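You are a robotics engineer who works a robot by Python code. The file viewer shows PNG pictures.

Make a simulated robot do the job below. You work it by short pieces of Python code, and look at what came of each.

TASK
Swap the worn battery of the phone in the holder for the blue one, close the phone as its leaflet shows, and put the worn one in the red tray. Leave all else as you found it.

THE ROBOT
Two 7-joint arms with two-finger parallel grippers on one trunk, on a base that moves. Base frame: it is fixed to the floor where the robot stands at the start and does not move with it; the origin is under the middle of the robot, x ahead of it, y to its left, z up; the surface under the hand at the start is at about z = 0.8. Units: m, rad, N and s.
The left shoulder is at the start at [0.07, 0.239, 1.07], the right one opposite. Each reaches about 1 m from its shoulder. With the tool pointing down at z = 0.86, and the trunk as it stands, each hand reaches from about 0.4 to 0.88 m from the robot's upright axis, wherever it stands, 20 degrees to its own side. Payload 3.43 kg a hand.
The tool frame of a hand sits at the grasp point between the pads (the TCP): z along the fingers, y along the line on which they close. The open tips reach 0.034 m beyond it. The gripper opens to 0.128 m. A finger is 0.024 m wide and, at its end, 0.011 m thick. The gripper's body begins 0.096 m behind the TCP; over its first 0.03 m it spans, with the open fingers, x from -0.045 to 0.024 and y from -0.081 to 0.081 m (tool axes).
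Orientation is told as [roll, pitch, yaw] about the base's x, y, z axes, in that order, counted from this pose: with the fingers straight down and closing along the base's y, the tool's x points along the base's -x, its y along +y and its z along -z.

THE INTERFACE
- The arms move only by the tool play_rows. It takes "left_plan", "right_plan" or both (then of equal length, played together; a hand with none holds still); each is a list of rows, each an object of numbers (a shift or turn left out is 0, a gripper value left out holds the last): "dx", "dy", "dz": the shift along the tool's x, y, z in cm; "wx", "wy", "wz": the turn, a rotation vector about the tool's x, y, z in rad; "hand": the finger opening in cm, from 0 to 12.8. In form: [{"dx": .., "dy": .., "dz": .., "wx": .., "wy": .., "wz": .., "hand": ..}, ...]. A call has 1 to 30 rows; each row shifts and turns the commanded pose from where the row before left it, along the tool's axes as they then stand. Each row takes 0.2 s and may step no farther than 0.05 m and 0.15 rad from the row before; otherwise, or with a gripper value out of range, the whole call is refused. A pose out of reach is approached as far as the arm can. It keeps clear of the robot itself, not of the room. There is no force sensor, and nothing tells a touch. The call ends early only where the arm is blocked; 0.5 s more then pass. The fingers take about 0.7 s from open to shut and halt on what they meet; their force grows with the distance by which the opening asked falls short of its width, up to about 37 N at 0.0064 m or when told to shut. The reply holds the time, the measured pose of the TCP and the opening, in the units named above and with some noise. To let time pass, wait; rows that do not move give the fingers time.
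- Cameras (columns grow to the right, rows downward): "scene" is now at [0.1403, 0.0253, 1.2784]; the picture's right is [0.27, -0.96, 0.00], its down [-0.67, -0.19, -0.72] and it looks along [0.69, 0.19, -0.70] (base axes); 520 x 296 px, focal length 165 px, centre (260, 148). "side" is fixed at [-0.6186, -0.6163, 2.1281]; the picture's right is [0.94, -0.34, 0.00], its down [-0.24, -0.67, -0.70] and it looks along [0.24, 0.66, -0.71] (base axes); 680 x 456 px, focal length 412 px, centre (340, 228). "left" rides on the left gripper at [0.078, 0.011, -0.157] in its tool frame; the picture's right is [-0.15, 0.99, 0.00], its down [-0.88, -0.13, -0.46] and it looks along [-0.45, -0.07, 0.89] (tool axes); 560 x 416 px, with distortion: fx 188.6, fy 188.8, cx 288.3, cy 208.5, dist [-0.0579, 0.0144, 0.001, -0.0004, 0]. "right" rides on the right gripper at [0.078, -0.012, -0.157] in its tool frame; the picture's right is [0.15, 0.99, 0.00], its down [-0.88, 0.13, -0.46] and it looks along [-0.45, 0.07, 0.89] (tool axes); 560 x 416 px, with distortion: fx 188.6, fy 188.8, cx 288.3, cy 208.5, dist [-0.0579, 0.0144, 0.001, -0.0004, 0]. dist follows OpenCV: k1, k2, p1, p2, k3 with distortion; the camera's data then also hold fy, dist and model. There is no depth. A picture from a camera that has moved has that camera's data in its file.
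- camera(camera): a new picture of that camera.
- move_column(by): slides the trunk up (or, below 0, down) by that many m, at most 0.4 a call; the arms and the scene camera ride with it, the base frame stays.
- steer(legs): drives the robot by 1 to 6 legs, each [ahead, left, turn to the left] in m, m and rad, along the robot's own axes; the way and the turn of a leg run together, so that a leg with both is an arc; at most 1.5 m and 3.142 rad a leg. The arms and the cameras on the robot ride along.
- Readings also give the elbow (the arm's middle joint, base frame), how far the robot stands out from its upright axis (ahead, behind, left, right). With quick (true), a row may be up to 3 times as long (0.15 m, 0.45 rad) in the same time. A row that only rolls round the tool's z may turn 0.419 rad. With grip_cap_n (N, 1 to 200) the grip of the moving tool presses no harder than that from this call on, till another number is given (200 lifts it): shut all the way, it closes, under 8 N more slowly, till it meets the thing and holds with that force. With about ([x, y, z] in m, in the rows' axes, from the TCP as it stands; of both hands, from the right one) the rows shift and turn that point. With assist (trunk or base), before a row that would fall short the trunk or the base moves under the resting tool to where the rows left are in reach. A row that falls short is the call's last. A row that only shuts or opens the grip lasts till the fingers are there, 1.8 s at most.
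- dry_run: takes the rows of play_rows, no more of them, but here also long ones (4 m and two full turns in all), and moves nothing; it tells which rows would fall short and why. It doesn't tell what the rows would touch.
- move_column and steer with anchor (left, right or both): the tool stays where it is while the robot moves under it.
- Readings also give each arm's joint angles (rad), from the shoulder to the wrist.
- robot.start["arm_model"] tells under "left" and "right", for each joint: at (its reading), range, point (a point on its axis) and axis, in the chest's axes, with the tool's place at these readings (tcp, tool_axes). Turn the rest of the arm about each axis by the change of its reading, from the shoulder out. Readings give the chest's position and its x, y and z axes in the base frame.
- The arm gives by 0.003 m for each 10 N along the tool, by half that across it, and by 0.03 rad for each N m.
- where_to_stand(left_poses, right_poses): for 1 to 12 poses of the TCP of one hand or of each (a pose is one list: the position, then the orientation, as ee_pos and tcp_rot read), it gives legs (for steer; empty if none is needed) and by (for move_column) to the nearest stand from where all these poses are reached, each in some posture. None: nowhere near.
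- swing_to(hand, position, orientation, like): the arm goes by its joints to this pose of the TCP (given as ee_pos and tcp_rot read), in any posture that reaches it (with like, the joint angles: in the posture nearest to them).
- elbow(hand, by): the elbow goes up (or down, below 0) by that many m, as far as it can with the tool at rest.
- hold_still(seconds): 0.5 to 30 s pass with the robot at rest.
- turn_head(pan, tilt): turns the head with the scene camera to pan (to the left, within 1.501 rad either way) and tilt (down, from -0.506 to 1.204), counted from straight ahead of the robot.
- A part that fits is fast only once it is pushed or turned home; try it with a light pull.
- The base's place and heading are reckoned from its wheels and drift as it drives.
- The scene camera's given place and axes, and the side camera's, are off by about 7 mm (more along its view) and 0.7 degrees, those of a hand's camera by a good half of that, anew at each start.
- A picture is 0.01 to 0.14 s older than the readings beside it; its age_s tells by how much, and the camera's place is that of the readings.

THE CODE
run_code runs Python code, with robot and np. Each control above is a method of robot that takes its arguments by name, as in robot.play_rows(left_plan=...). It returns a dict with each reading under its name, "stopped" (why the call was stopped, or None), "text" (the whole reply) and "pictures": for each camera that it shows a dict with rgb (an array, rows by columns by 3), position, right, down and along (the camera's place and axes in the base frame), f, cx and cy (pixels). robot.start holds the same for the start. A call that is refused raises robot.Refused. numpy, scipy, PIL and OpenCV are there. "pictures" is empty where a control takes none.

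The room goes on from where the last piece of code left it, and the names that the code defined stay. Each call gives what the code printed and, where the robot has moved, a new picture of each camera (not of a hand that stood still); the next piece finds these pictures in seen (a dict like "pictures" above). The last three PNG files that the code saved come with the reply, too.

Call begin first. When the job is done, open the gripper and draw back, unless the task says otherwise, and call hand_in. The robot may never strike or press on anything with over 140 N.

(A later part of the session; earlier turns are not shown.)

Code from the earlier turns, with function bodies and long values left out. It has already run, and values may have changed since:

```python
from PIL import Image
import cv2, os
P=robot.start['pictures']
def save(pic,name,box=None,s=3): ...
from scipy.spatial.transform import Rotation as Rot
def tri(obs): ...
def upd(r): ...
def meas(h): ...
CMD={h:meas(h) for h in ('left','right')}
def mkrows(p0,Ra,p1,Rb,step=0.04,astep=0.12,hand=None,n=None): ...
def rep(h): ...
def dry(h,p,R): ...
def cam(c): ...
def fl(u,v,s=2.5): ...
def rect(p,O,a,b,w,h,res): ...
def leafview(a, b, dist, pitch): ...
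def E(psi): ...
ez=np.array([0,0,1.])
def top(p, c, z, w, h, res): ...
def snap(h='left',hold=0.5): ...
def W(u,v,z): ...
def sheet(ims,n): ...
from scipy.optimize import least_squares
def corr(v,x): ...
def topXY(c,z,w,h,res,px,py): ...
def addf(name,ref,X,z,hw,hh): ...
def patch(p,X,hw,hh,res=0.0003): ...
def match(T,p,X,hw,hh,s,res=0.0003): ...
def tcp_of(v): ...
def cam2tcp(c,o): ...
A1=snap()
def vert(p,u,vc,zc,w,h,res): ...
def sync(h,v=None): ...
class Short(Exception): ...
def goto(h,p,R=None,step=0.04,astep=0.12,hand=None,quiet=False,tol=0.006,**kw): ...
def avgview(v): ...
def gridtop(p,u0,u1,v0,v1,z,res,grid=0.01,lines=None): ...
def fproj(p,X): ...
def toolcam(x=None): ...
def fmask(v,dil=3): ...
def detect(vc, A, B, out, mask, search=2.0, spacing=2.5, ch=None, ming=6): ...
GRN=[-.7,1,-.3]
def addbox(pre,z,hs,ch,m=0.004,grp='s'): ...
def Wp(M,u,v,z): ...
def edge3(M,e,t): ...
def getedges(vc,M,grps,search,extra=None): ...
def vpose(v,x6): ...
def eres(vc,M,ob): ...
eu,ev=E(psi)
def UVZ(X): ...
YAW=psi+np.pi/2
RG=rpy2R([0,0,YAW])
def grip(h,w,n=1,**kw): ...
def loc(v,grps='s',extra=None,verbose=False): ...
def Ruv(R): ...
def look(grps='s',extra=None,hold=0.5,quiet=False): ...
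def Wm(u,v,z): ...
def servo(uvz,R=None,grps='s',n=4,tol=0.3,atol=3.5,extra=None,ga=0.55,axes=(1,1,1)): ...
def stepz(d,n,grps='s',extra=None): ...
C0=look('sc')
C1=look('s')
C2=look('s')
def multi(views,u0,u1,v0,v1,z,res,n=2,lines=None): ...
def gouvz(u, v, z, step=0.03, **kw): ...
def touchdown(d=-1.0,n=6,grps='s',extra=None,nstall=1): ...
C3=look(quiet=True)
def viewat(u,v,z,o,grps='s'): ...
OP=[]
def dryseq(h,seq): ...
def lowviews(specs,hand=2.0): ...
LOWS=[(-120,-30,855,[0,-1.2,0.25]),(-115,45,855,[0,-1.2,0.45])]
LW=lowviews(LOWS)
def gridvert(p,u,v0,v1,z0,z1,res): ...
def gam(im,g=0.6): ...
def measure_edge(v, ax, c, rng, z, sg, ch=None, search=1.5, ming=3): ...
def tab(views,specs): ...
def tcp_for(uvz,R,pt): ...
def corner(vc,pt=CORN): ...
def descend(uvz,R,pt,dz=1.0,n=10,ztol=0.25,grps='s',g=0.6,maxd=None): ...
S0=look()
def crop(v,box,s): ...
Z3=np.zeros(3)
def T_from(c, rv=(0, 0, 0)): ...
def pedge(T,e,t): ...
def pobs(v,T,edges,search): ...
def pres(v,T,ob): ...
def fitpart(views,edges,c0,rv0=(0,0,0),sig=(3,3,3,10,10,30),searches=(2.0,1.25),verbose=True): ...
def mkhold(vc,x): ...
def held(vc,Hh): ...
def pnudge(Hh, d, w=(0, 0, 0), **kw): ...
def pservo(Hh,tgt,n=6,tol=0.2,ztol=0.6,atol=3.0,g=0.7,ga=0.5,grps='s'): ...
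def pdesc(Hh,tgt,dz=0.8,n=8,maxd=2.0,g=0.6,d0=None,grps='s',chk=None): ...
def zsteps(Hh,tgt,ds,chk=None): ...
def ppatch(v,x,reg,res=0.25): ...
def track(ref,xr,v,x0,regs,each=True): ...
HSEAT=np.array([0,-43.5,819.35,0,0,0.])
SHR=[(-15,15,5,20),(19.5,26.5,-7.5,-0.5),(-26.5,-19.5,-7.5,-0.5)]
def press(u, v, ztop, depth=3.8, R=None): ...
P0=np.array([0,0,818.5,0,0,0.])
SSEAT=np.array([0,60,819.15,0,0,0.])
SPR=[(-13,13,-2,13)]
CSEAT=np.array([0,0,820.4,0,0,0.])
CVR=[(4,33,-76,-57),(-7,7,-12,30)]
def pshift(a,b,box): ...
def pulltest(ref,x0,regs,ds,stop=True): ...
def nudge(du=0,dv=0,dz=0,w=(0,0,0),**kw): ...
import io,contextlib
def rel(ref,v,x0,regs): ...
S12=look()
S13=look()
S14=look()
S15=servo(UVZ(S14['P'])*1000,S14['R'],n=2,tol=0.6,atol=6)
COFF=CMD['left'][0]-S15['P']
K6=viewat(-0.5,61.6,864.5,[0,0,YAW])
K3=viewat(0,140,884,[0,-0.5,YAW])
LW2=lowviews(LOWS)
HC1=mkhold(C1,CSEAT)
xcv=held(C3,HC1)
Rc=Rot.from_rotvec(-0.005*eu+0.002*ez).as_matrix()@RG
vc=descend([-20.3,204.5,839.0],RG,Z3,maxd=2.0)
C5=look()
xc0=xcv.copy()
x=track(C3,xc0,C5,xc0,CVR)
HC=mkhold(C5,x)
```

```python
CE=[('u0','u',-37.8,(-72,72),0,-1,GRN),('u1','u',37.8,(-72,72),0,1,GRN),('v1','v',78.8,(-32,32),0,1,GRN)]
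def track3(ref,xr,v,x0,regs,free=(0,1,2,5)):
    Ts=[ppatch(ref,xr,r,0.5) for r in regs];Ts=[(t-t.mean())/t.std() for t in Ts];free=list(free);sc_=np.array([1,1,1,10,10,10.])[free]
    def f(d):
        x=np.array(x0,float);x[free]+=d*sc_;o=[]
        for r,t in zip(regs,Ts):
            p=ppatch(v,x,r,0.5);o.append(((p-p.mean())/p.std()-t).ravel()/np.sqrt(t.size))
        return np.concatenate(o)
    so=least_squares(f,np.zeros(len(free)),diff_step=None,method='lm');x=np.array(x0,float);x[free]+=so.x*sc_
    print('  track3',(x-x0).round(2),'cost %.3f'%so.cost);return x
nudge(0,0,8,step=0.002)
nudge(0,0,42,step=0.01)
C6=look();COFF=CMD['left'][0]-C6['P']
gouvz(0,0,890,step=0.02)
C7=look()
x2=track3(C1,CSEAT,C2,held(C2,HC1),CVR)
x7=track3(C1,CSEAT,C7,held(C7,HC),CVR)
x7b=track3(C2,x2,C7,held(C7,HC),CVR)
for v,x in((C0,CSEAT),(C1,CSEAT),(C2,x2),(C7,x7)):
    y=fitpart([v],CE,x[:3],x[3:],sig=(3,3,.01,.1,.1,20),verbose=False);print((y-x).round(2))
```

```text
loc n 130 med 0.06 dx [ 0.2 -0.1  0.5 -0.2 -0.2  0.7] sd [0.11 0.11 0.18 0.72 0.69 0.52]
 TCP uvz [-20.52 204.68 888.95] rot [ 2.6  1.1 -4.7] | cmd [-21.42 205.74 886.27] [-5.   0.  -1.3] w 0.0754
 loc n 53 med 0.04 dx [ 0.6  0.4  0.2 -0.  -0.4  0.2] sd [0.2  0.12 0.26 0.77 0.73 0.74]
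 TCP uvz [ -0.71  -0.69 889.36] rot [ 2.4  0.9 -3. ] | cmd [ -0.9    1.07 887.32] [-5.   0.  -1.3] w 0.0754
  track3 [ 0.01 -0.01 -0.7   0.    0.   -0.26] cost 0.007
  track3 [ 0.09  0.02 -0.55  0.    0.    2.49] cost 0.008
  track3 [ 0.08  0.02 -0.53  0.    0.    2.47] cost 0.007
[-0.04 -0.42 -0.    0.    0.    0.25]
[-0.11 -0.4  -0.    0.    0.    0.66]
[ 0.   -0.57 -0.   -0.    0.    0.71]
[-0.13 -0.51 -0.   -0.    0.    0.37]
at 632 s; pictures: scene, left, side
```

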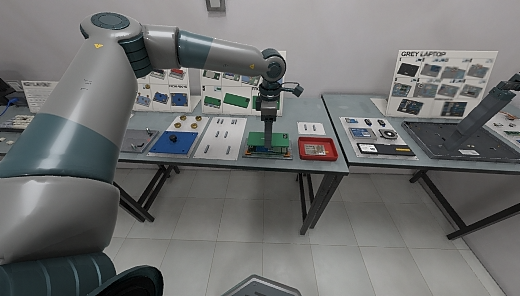

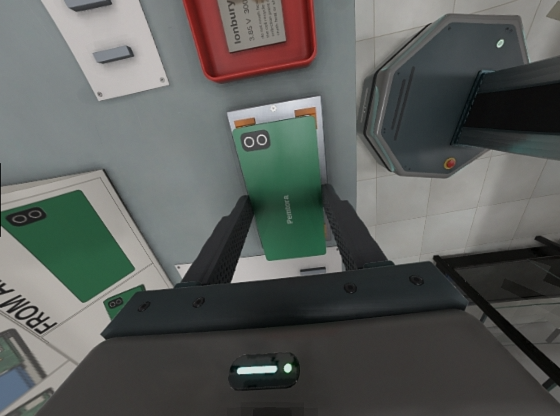

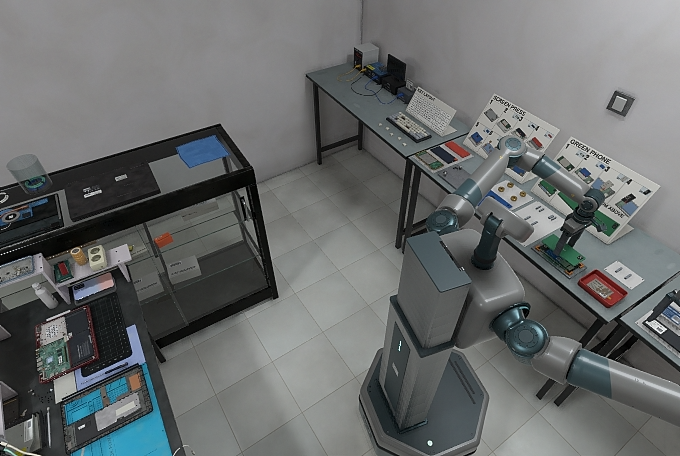

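```python
HC=mkhold(C7,x7)
COFF=CMD['left'][0]-C7['P']
gouvz(0,0,863,step=0.006)
vc=pservo(HC,CSEAT+[0,0,12,0,0,0],n=3,tol=0.4)
nudge(0,0,-3.5,step=0.0015)
vc=pservo(HC,CSEAT+[0,0,8,0,0,0],n=12,tol=0.22,atol=2.5)
C8=vc
print((held(C8,HC)-CSEAT).round(2));x=track3(C1,CSEAT,C8,held(C8,HC),CVR)
save(gam(C8['rgb'],0.8),'a.png',(205,85,365,285),5)
```

```text
err [-0.22 -0.43 -2.24] [0.2 0.3 2. ] w 0.0754
  err [-0.36 -0.57 -0.94] [-1.4  1.   1.7] w 0.0754
  err [-0.23  0.35  0.12] [0.  0.3 1.5] w 0.0754
  err [0.26 0.33 0.01] [0.2 1.3 1.7] w 0.0754
  err [-0.43  0.17 -0.53] [-0.9  0.9  1.7] w 0.0754
  err [-0.06  0.23  0.87] [0.4 1.7 1.8] w 0.0754
  err [ 0.2  -0.79 -0.49] [0.1 0.4 1.5] w 0.0754
  err [-0.1  -0.05  0.14] [-1.2  0.3  1.2] w 0.0754
[ 0.1   0.05  7.86  1.15 -0.35 -1.24]
  track3 [-0.   -0.01 -0.01  0.    0.   -0.01] cost 0.008
at 641 s; pictures: scene, left, side, a.png
```

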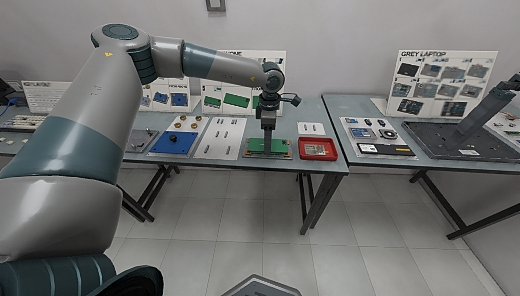

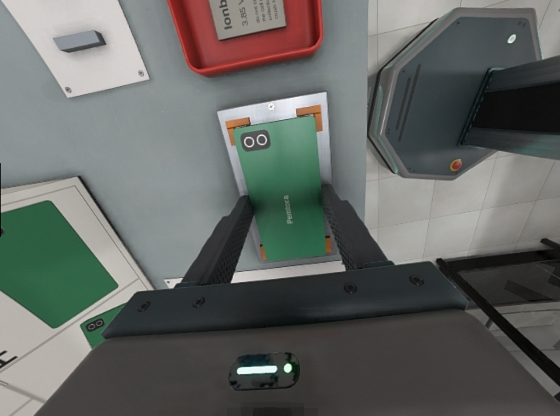

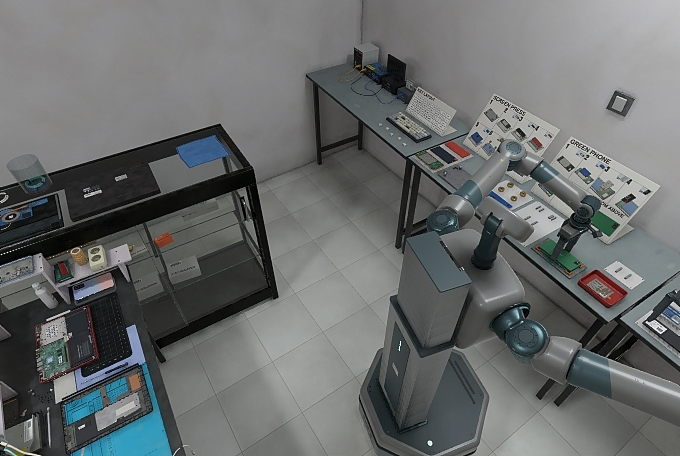

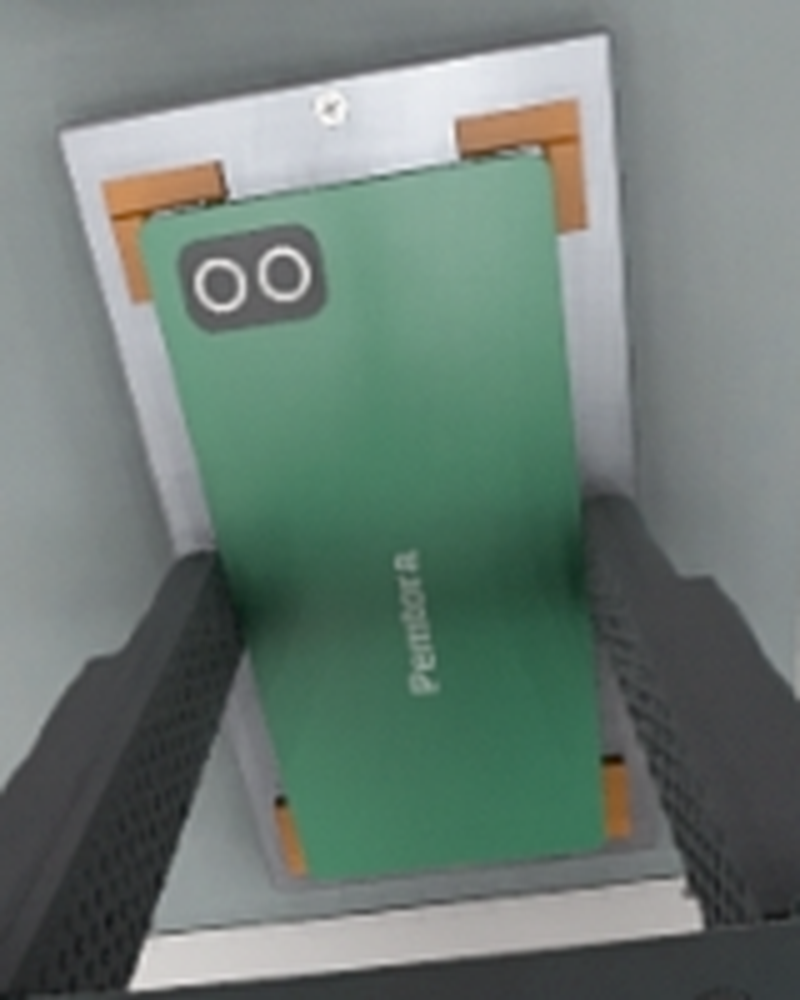

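```python
vc=pdesc(HC,CSEAT,n=14,maxd=1.6,dz=0.85)
C9=vc
x=track3(C1,CSEAT,C9,held(C9,HC),CVR,free=(0,1,2,3,5));print((x-CSEAT).round(2))
Image.fromarray(sheet([crop(v,(215,95,355,275),4.5) for v in(C1,C9)],2)).save('a.png')
```

```text
off [0.4  0.06 7.65] [ 0.5 -1.3 -1.5] lag 0.80 w 0.0754 
 off [-0.05 -0.03  6.4 ] [ 0.6 -0.6 -2.3] lag 0.40 w 0.0754 
 off [-0.39  0.07  5.28] [-0.1 -0.2 -1.7] lag 0.14 w 0.0754 
 off [-0.33  0.09  5.35] [-0.1 -0.3 -1.7] lag 1.05 w 0.0754 
 off [0.33 0.17 4.48] [ 0.2 -0.6 -1.9] lag 1.04 w 0.0754 
 off [0.06 0.21 3.32] [-0.1 -0.8 -2. ] lag 0.72 w 0.0754 
 off [-0.31  0.29  2.39] [ 0.7 -0.5 -0.6] lag 0.64 w 0.0754 
 off [ 0.58 -0.5   1.49] [ 0.4 -0.9 -1.6] lag 0.60 w 0.0754 
 off [-0.34 -0.47  0.63] [ 1.  -1.6 -1. ] lag 0.58 w 0.0754 
 off [ 0.01 -0.01  0.26] [-0.2 -5.6 -1.4] lag 1.07 w 0.0754 
 off [ 0.02 -0.02  0.24] [-0.2 -5.4 -1.5] lag 1.90 w 0.0754 
  track3 [ 0.01  0.01 -0.08  4.79  0.    0.78] cost 0.007
[ 0.03 -0.01  0.17  4.63 -5.45 -0.68]
at 653 s; pictures: scene, left, side, a.png
```

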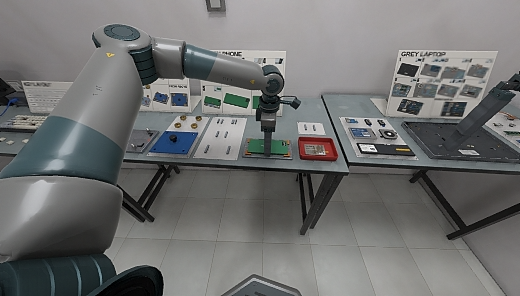

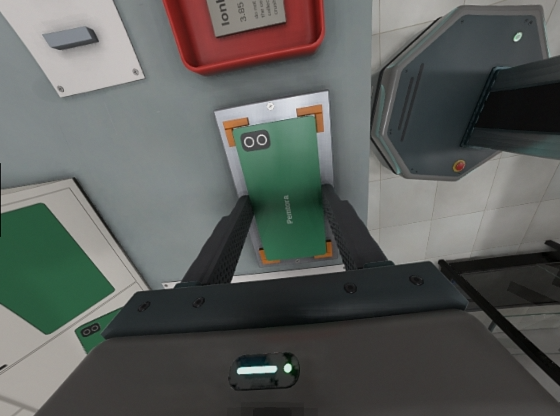

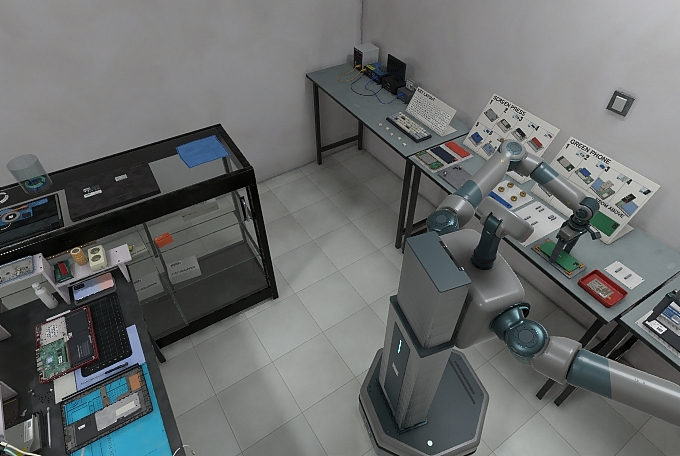

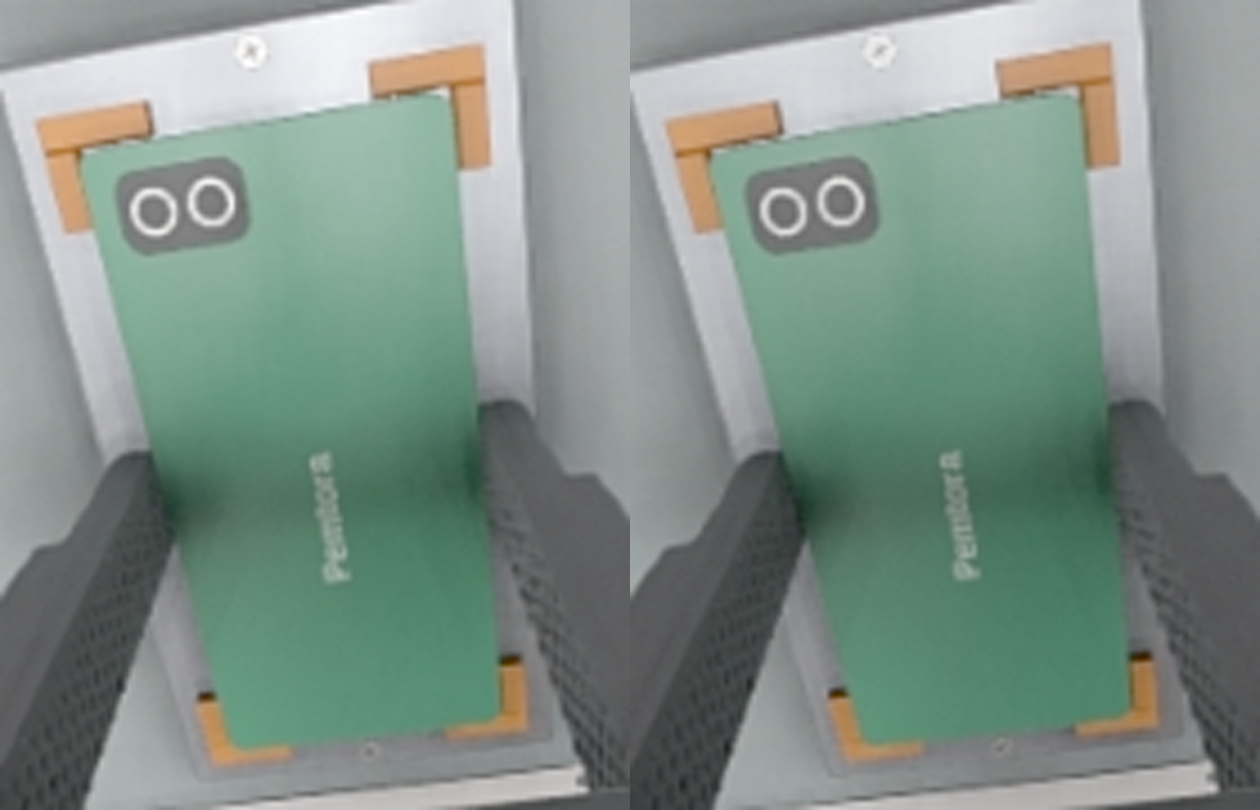

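```python
vc=zsteps(HC,CSEAT,[-1.0,-1.0,-0.8,2.0,1.8])
grip('left',0.085)
C10=look();x=track3(C0,CSEAT,C10,CSEAT,CVR)
nudge(0,0,12,step=0.003)
grip('left',0.0,grip_cap_n=18)
for vv in (0,55,-50):
    COFF=CMD['left'][0]-look(quiet=True)['P']
    gouvz(0,vv,859,step=0.015)
    print('press at',vv);vc=press(0,vv,820.4,depth=6.0 if vv==0 else 4.5)
```

```text
off [ 0.01 -0.02  0.23] [-0.2 -5.5 -1.4] lag 2.89 w 0.0754 
 off [ 0.02 -0.02  0.23] [-0.2 -5.5 -1.4] lag 3.88 w 0.0754 
 off [ 0.03 -0.02  0.23] [-0.2 -5.5 -1.4] lag 4.68 w 0.0754 
 off [ 0.03 -0.02  0.21] [-0.1 -5.4 -1.4] lag 2.66 w 0.0754 
 off [ 0.01 -0.    0.25] [-0.4 -5.4 -1.5] lag 0.91 w 0.0754 
 loc n 70 med 0.08 dx [ 1.   1.2  0.7 -0.5 -1.2  0.5] sd [0.09 0.09 0.16 0.73 0.65 0.65]
 TCP uvz [ -0.88   0.68 847.57] rot [ 2.6 -3.6 -3.6] | cmd [ -0.79   1.12 846.78] [-5.   0.  -1.3] w 0.0854
  track3 [-0.05 -0.11  0.23  0.    0.   -0.68] cost 0.015
press at 0
  servo err [-0.34  0.6  -2.35] [-5.6 -3.2  2.4]
  servo err [ 0.37 -0.59 -0.51] [1.8 5.5 3.7]
  tip [  0.43   0.71 822.96] [-3.1 -5.3 -4.3] lag -0.24
  tip [  0.01   0.7  822.08] [-3.  -5.  -3.5] lag 0.07
  tip [ -0.2    0.75 820.65] [-2.5 -4.8 -4.3] lag -0.16
  tip [ -0.24   0.75 820.73] [-1.6 -5.5 -3.9] lag 1.12
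  tip [ -0.23   0.74 820.71] [-1.7 -5.9 -3.9] lag 2.31
  tip [ -0.26   0.75 820.56] [-1.5 -3.8 -3.6] lag 3.35
  tip [ -0.19   0.75 820.87] [-0.3 -6.2 -4.4] lag 4.86
  tip [ -0.18   0.73 820.82] [-0.4 -7.2 -4.3] lag 6.02
press at 55
  servo err [ 0.16 -0.61 -2.03] [1.3 5.1 3.6]
  servo err [ 0.16 -0.22 -0.69] [ 0.7 -2.3 -2.7]
  servo err [-0.52  0.11 -0.23] [ 1.3 -2.8 -1.5]
  tip [ -0.07  54.28 822.68] [-1.4  2.   2.9] lag -0.25
  tip [  0.37  54.68 821.23] [-1.2  2.3  3.1] lag -0.50
  tip [  0.16  54.83 820.38] [-1.8  1.9  2.5] lag -0.15
  tip [  0.13  54.84 820.3 ] [-2.   0.5  2.6] lag 0.97
  tip [  0.14  54.82 820.25] [-0.2  0.5  2.8] lag 2.12
  tip [  0.1   54.83 820.25] [-0.8  0.1  3.2] lag 3.32
  tip [  0.06  54.83 820.15] [-1.6 -1.4  3.5] lag 4.42
  tip [  0.05  54.79 820.1 ] [ 0.2 -1.3  3.7] lag 5.57
press at -50
  servo err [ 0.52 -0.61 -1.58] [-0.4 -1.1 -1.7]
  servo err [-0.07  0.37  0.06] [ 0.5 -1.6 -2.2]
  tip [ -0.52 -49.98 822.41] [0.  1.5 2.6] lag -0.23
  tip [ -0.89 -50.   821.54] [0.5 1.1 2.1] lag 0.10
  tip [ -0.56 -50.18 820.5 ] [-0.4  0.4  3.3] lag 0.25
  tip [ -0.55 -50.07 820.52] [-0.4 -0.3  2.4] lag 1.48
  tip [ -0.56 -50.07 820.37] [-0.2 -1.3  2.4] lag 2.52
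  tip [ -0.58 -50.09 820.34] [-0.2 -1.5  2.4] lag 3.70
  tip [ -0.66 -50.08 820.51] [ 0.3 -1.4  2.4] lag 5.07
at 701 s; pictures: scene, left, side
```

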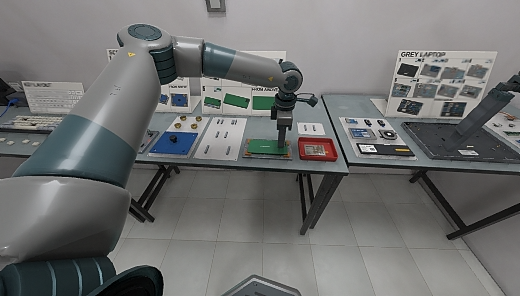

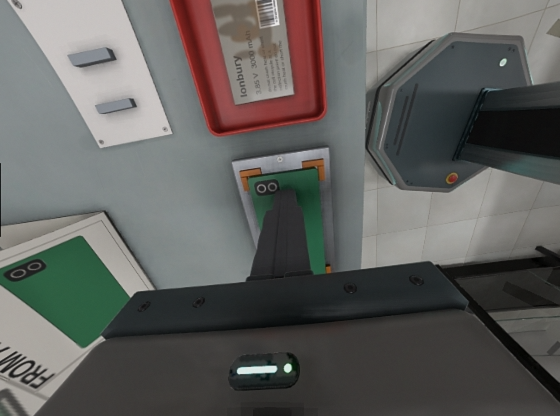

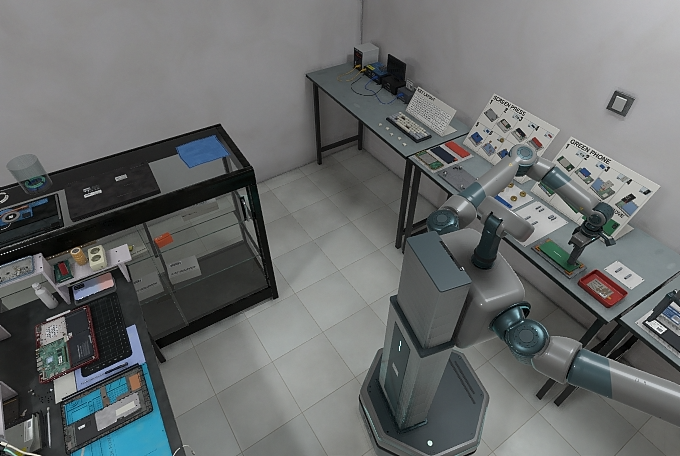

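```python
nudge(0,0,4)
grip('left',0.083)
COFF=CMD['left'][0]-look(quiet=True)['P']
gouvz(0,0,860,step=0.015)
vc=servo([0,0,856],RG,n=2,tol=0.5,atol=5)
nudge(0,0,-6,step=0.002)
ds=[]
for k in range(3):
    vc=look(quiet=True);e=np.array([-0.15,0,847.6])-UVZ(vc['P'])*1000;ds.append(vc['P'][2]*1000-CMD['left'][0][2]*1000);print(e.round(2),ds[-1])
    nudge(*(0.7*e))
C11=look();ds.append(C11['P'][2]*1000-CMD['left'][0][2]*1000)
x=track3(C0,CSEAT,C11,CSEAT,CVR,free=(0,1,2,3,5))
x=track3(C0,CSEAT,C11,CSEAT,CVR)
HOL=[(36,48,-89,-60),(-48,-36,-89,-60),(20,48,80,89),(-48,-20,80,89)];PO=np.array([0,0,816.3,0,0,0.])
track3(C0,PO,C11,PO,HOL)
Image.fromarray(sheet([crop(v,(215,95,355,275),4.5) for v in(C0,C11)],2)).save('a.png')
```

```text
servo err [-0.09 -0.69 -5.06] [-1.2 -3.8 -2.7]
  servo err [ 0.31  0.02 -0.2 ] [ 3.8  5.8 -1.2]
  servo err [ 0.25 -0.04 -0.27] [ 3.9  5.6 -1.3]
[-0.57 -0.26 -2.41] 1.6412417975723201
[ 0.9  -0.22 -0.32] 1.2437202490316395
[-0.5   0.19 -0.02] 1.167700855171347
 loc n 71 med 0.06 dx [-0.4  0.   0.2 -0.3 -0.2  0.4] sd [0.1  0.09 0.16 0.73 0.66 0.66]
 TCP uvz [  0.06  -0.13 847.88] rot [-5.2 -5.2  1.4] | cmd [ -0.1    0.36 846.44] [-6.   0.9 -0.9] w 0.0826
  track3 [ 0.03 -0.03  0.05 -1.56  0.   -1.66] cost 0.009
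  track3 [ 0.04 -0.02  0.03  0.    0.   -1.36] cost 0.009
  track3 [-0.01  0.   -0.16  0.    0.   -0.25] cost 0.059
at 712 s; pictures: scene, left, side, a.png
```

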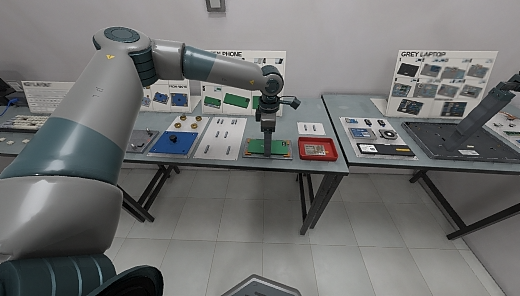

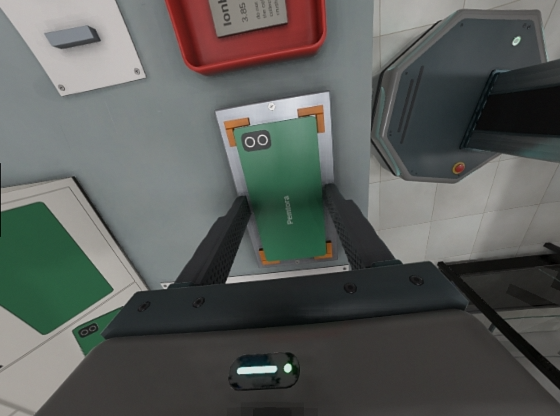

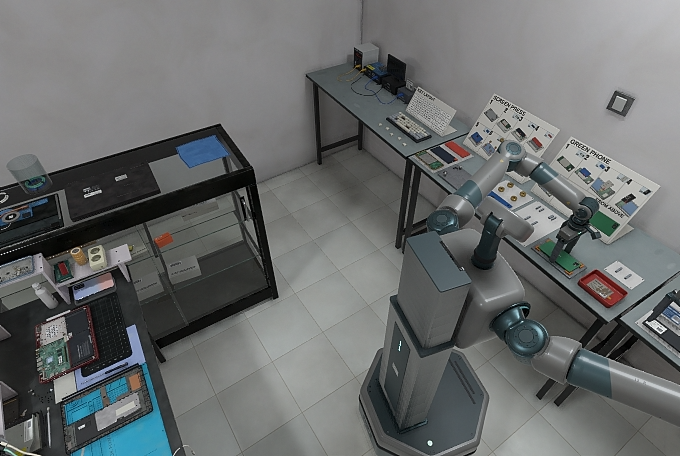

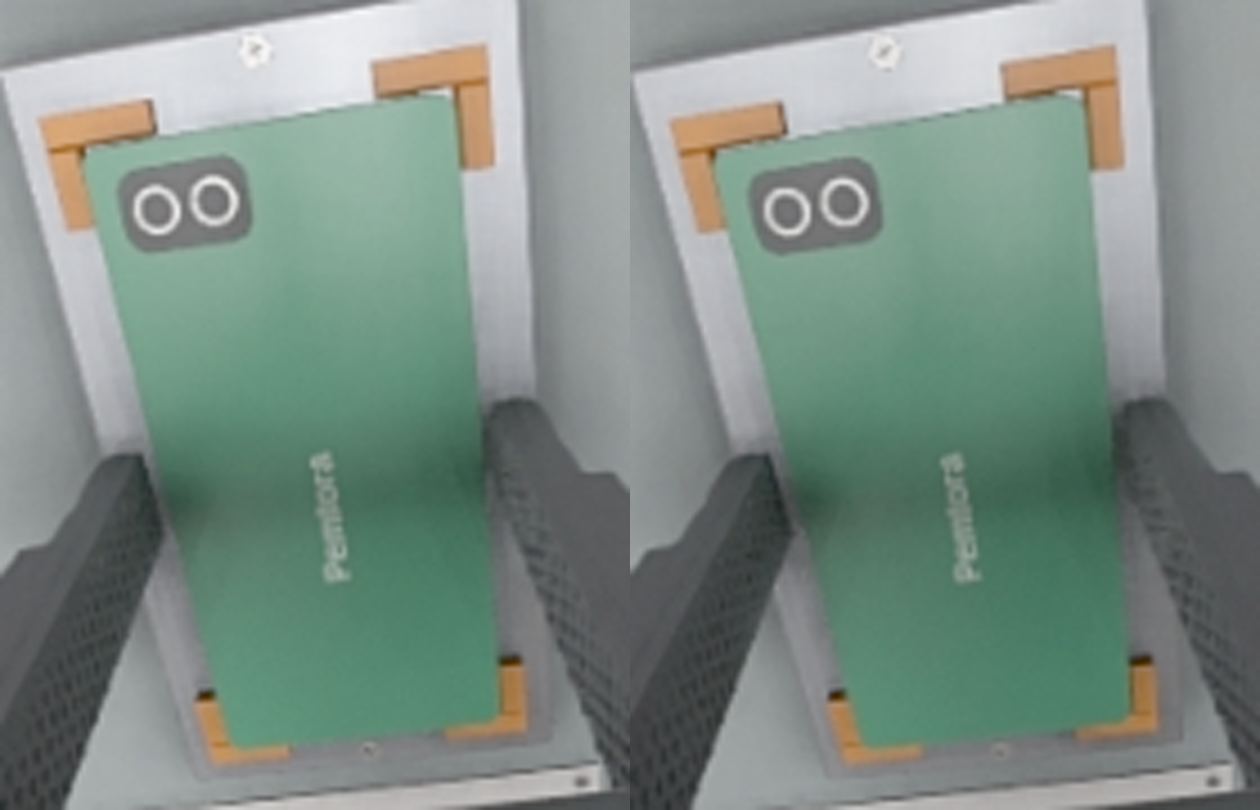

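```python
grip('left',0.0,grip_cap_n=22)
C12=look();print('free offset',np.round(ds,2))
def cstate(vc):
    with contextlib.redirect_stdout(io.StringIO()): x=track3(C1,CSEAT,vc,CSEAT,CVR)
    print(' hand',((UVZ(vc['P'])-UVZ(C12['P']))*1000).round(2),'d %.2f'%(vc['P'][2]*1000-CMD['left'][0][2]*1000),'cover',(x-CSEAT).round(2)[[0,1,2,5]],vc['q']);return x-CSEAT
cstate(C12)
for dz in (0.6,0.5,0.4,0.3):
    nudge(0,0,dz);vc=look(quiet=True);e=cstate(vc)
    if e[2]>0.45: break
```

```text
loc n 68 med 0.05 dx [-0.3 -0.  -0.3 -0.1  0.2  0. ] sd [0.1  0.09 0.16 0.73 0.66 0.66]
 TCP uvz [ -0.31  -0.12 848.01] rot [ 1.6 -4.1  1.9] | cmd [ -0.1    0.36 846.44] [-6.   0.9 -0.9] w 0.0753
free offset [1.64 1.24 1.17 1.44]
 hand [0. 0. 0.] d 1.57 cover [ 0.05 -0.01 -0.08 -1.78] [1.866, 0.508, -1.955, 1.745, -1.358, 1.297, -0.215]
 hand [ 0.01 -0.01  0.  ] d 0.97 cover [ 0.06 -0.02 -0.13 -1.71] [1.866, 0.508, -1.955, 1.745, -1.358, 1.297, -0.215]
 hand [ 0.01  0.   -0.02] d 0.45 cover [ 0.08 -0.01 -0.15 -1.83] [1.866, 0.51, -1.955, 1.747, -1.358, 1.297, -0.213]
 hand [ 0.02  0.   -0.01] d 0.06 cover [ 0.08 -0.   -0.17 -1.85] [1.866, 0.508, -1.955, 1.747, -1.358, 1.297, -0.213]
 hand [-0.45 -0.01  4.46] d 4.22 cover [-0.38 -0.05  4.32 -0.96] [1.869, 0.51, -1.951, 1.745, -1.353, 1.302, -0.215]
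at 717 s; pictures: scene, left, side
```

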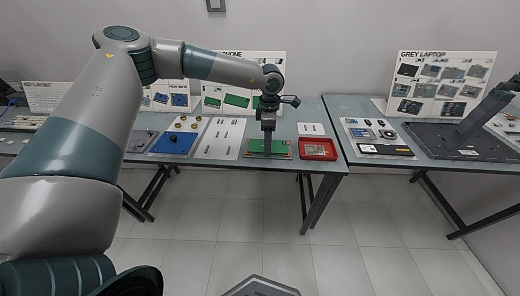

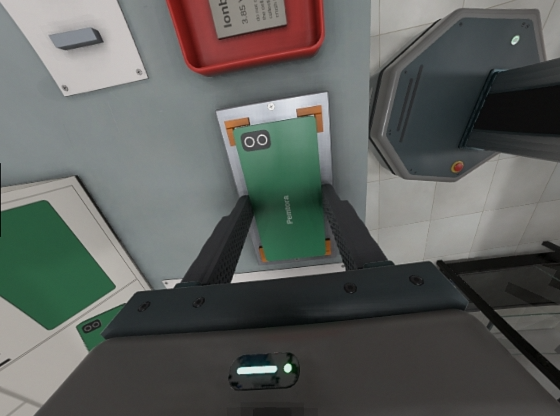

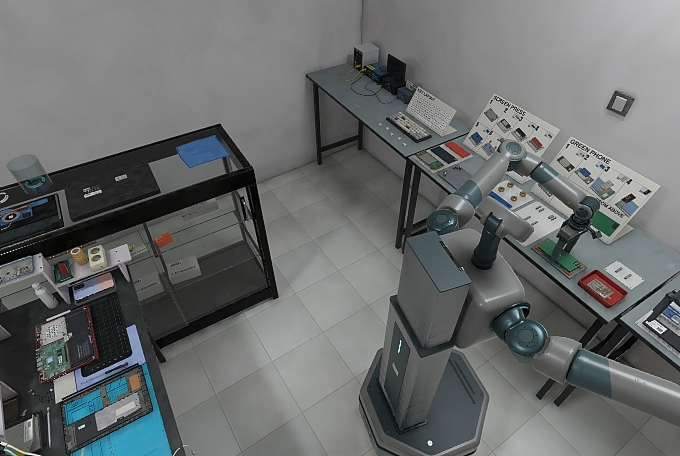

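```python
vc=look()
x=track3(C1,CSEAT,vc,CSEAT+[-0.38,-0.05,4.3,0,0,0],CVR);HC=mkhold(vc,x);print((x-CSEAT).round(2),HC[0]*1000)
def seat(Hh,tgt,n=14,dz=0.8,push=4.0):
    vc=look(quiet=True);z0=held(vc,Hh)[2];acc=0
    for i in range(n):
        e=np.array(tgt,float)-held(vc,Hh)
        pnudge(Hh,[.5*e[0]*(abs(e[0])>0.15),.5*e[1]*(abs(e[1])>0.15),-dz]);vc=look(quiet=True);x=held(vc,Hh)
        acc=acc+dz if z0-x[2]<0.2 else 0;z0=x[2]
        print(' off',(x-tgt).round(2),'d %.2f'%(vc['P'][2]*1000-CMD['left'][0][2]*1000),'pushed %.1f'%acc)
        if acc>=push or (acc>=2.3 and x[2]-tgt[2]>0.8): break
    return vc,acc
vc,acc=seat(HC,CSEAT)
```

```text
loc n 63 med 0.05 dx [ 0.3  0.   0.1 -0.2 -0.2  0.4] sd [0.1  0.09 0.18 0.75 0.68 0.66]
 TCP uvz [ -0.58  -0.08 851.37] rot [ 1.8 -2.4  1.8] | cmd [ -0.1    0.36 848.24] [-6.   0.9 -0.9] w 0.0753
  track3 [ 0.13  0.09 -1.07  0.    0.   -2.18] cost 0.008
[-0.25  0.04  3.23  0.    0.   -2.18] [-0.0701 -0.2564 27.7413]
 off [ 0.22  0.2   1.15 -0.15  0.09 -1.96] d 1.85 pushed 0.0
 off [ 0.27 -0.29 -0.01 -1.1   1.   -1.95] d 1.49 pushed 0.0
 off [ 0.27 -0.22  0.   -1.05  1.13 -1.99] d 2.30 pushed 0.8
 off [ 0.16 -0.23 -0.1  -0.96 -0.07 -2.08] d 3.00 pushed 1.6
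 off [ 0.12 -0.23 -0.13 -1.   -0.18 -2.04] d 3.77 pushed 2.4
 off [ 0.08 -0.24 -0.13 -0.99 -0.22 -2.03] d 4.57 pushed 3.2
 off [ 0.06 -0.28 -0.12 -0.96 -0.2  -2.02] d 5.38 pushed 4.0
at 725 s; pictures: scene, left, side
```

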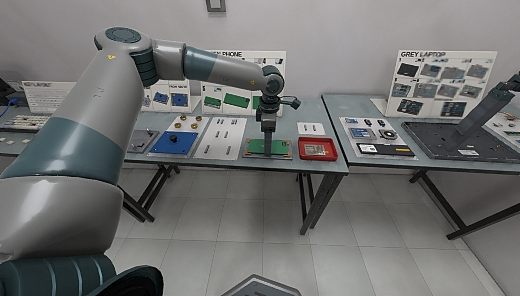

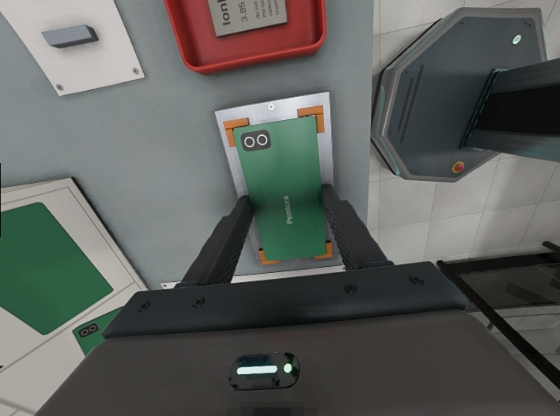

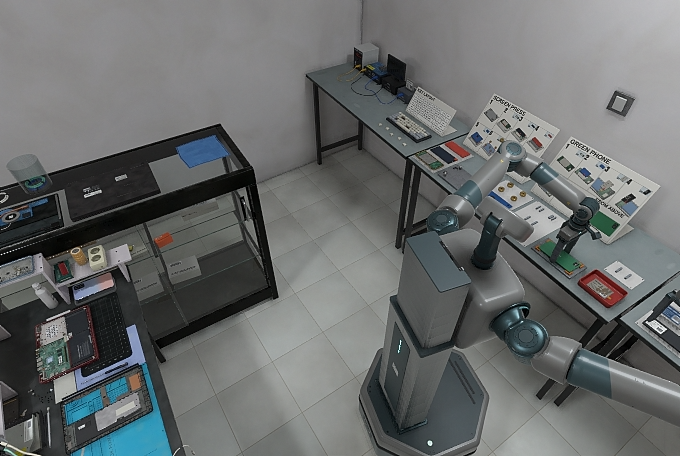

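```python
nudge(0,0,3.4,step=0.002)
grip('left',0.084)
C13=look();x=track3(C0,CSEAT,C13,CSEAT,CVR)
nudge(0,0,12,step=0.003)
grip('left',0.0,grip_cap_n=18)
for vv in (0,55,-50,0):
    COFF=CMD['left'][0]-look(quiet=True)['P']
    gouvz(0,vv,859,step=0.015)
    print('press at',vv)
    with contextlib.redirect_stdout(io.StringIO()) as f: vc=press(0,vv,820.4,depth=6.0 if vv==0 else 4.5)
    print(f.getvalue().splitlines()[-1])
nudge(0,0,3)
grip('left',0.086)
C14=look();x=track3(C0,CSEAT,C14,CSEAT,CVR);track3(C0,PO,C14,PO,HOL)
vc=servo([0,0,852],RG,n=1,tol=0.5,atol=5)
x=track3(C0,CSEAT,vc,CSEAT,CVR);track3(C0,PO,vc,PO,HOL)
```

```text
loc n 70 med 0.06 dx [ 0.1  0.4  0.2 -0.2 -0.4  0.5] sd [0.09 0.09 0.16 0.72 0.65 0.65]
 TCP uvz [ -0.48  -0.39 847.18] rot [ 1.2 -1.   1.8] | cmd [ -0.47   0.86 846.04] [-6.   0.9 -0.9] w 0.0843
  track3 [-0.01 -0.34  0.02  0.    0.   -0.76] cost 0.015
press at 0
  tip [  0.13   0.78 820.82] [-0.6 -2.8  1.8] lag 6.47
press at 55
  tip [ -0.09  55.05 820.09] [-2.1 -5.1  2. ] lag 4.82
press at -50
  tip [ -0.14 -50.31 820.17] [ 0.6 -2.4  2.7] lag 5.09
press at 0
  tip [ -0.15  -0.19 820.2 ] [ 1.2 -3.2  3.6] lag 6.71
 loc n 72 med 0.04 dx [ 1.   0.4 -0.1 -0.1 -0.4  0.2] sd [0.1  0.1  0.17 0.73 0.67 0.66]
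 TCP uvz [  0.17  -0.27 863.74] rot [ 3.2  1.6 -3.9] | cmd [ -0.23   0.22 862.4 ] [-6.3 -0.  -1.5] w 0.0859
  track3 [-0.05 -0.03  0.17  0.    0.   -0.69] cost 0.028
  track3 [-0.05 -0.05 -0.04  0.    0.    0.19] cost 0.202
  servo err [ -0.15   0.3  -11.7 ] [-3.2 -1.6  3.9]
  servo err [ 0.24 -0.25 -1.44] [ 4.  -1.2  4.7]
  track3 [-0.04 -0.01  0.21  0.    0.   -0.72] cost 0.019
  track3 [ 0.04  0.05 -0.07  0.    0.   -0.75] cost 0.183
at 784 s; pictures: scene, left, side
```

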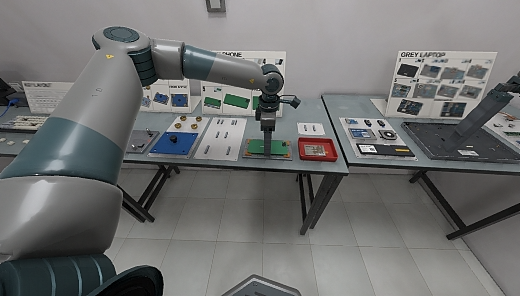

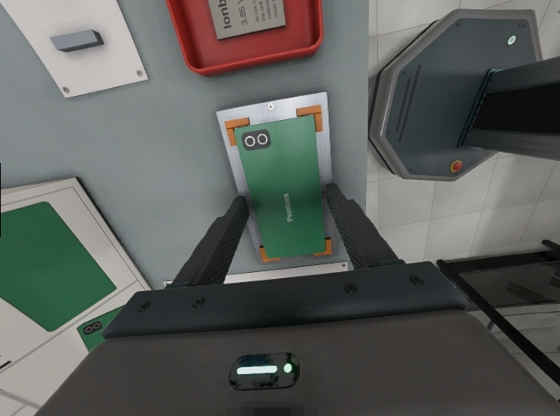

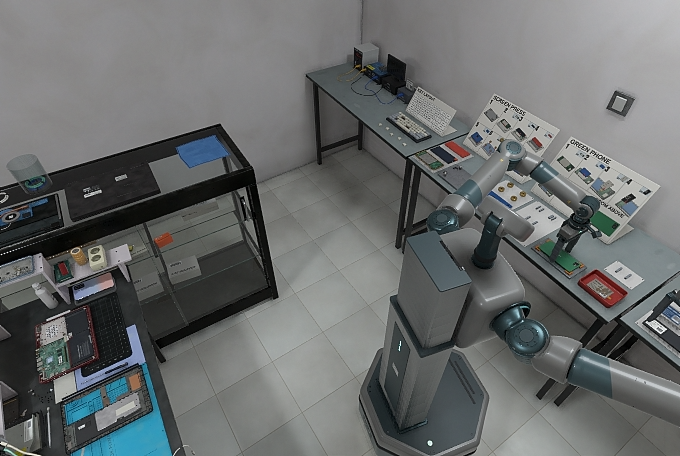

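```python
nudge(0,0,30,step=0.01)
COFF=CMD['left'][0]-look(quiet=True)['P']
goto('left',Wm(10,20,950)+COFF,RG,quiet=True)
goto('left',Wm(30,10,950)+COFF,[0,0,0.2],astep=0.14,quiet=True,hand=12.8)
A1c=loc(A1,'s')
goto('left',A1c['P']+COFF+[0,0,0.05],A1c['R'],quiet=True)
goto('left',A1c['P']+COFF,A1c['R'],quiet=True,step=0.02)
A9=look()
goto('left',CMD['left'][0]+[0,0,0.07],quiet=True)
Image.fromarray(gam(sheet([gridvert(v,-0.0378,-0.1,0.1,0.802,0.846,0.00013) for v in(A1c,A9)],1),0.7)).save('a.png')
```

```text
loc n 93 med 0.25 dx [-0.1  0.3  0.5 -1.2  0.5  0.2] sd [0.38 0.16 0.06 0.46 0.57 0.78]
 TCP uvz [ 28.71  -9.06 891.62] rot [  940.3  -923.9 -1362.6] | cmd [ 28.47  -8.75 890.96] [  934.8  -928.5 -1358.6] w 0.1281
at 796 s; pictures: scene, left, side, a.png
```

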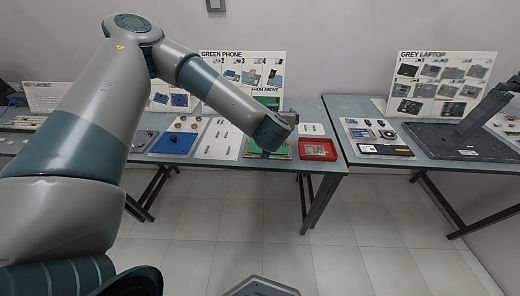

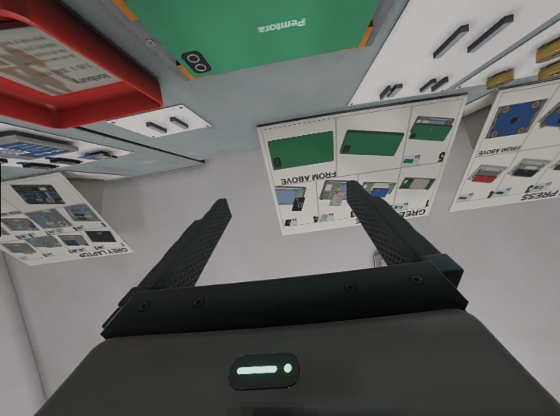

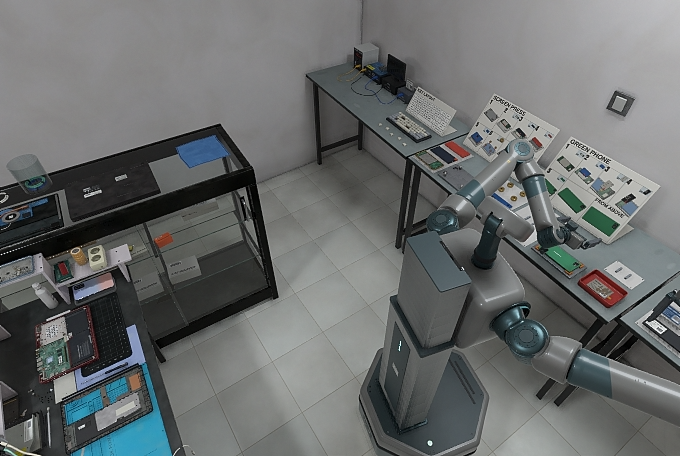

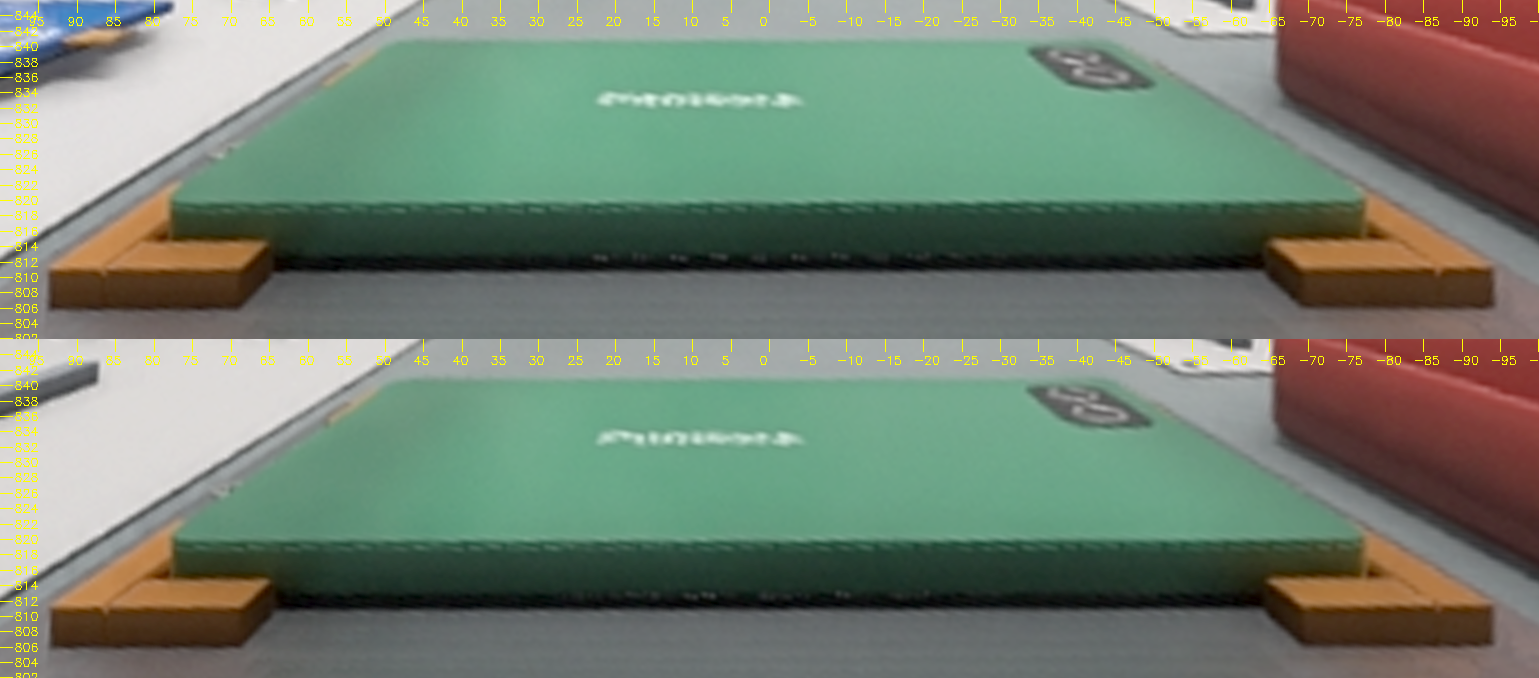

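```python
goto('left',Wm(30,20,990),[0,0,0.1],quiet=True,tol=0.01)
Z1=snap()
goto('left',[0.5454,0.3779,1.03],[0,0,0],hand=12.8,tol=0.01)
r=upd(robot.hold_still(seconds=1.0));print(r['left_grip_width'],r['right_grip_width'])
sd=cam('side');sc=cam('scene')
def cr(p,b,s): return cv2.resize(p['rgb'][b[1]:b[3],b[0]:b[2]],None,fx=s,fy=s,interpolation=cv2.INTER_CUBIC)
Image.fromarray(sheet([cr(P['scene'],(70,40,490,185),3),cr(sc,(70,40,490,185),3)],1)).save('a.png')
save(np.ascontiguousarray(Z1['rgb'][60:290][::-1,::-1]),'b.png',None,2.5)
```

```text
left t 800.7 pos [0.5483 0.3781 1.0319] rpy [ 0.008  0.    -0.003] w 0.1281 err mm [2.9 0.2 1.9] ang [ 0.008 -0.    -0.003] stop None
0.1281 0.1282
at 802 s; pictures: scene, left, side, a.png, b.png
```

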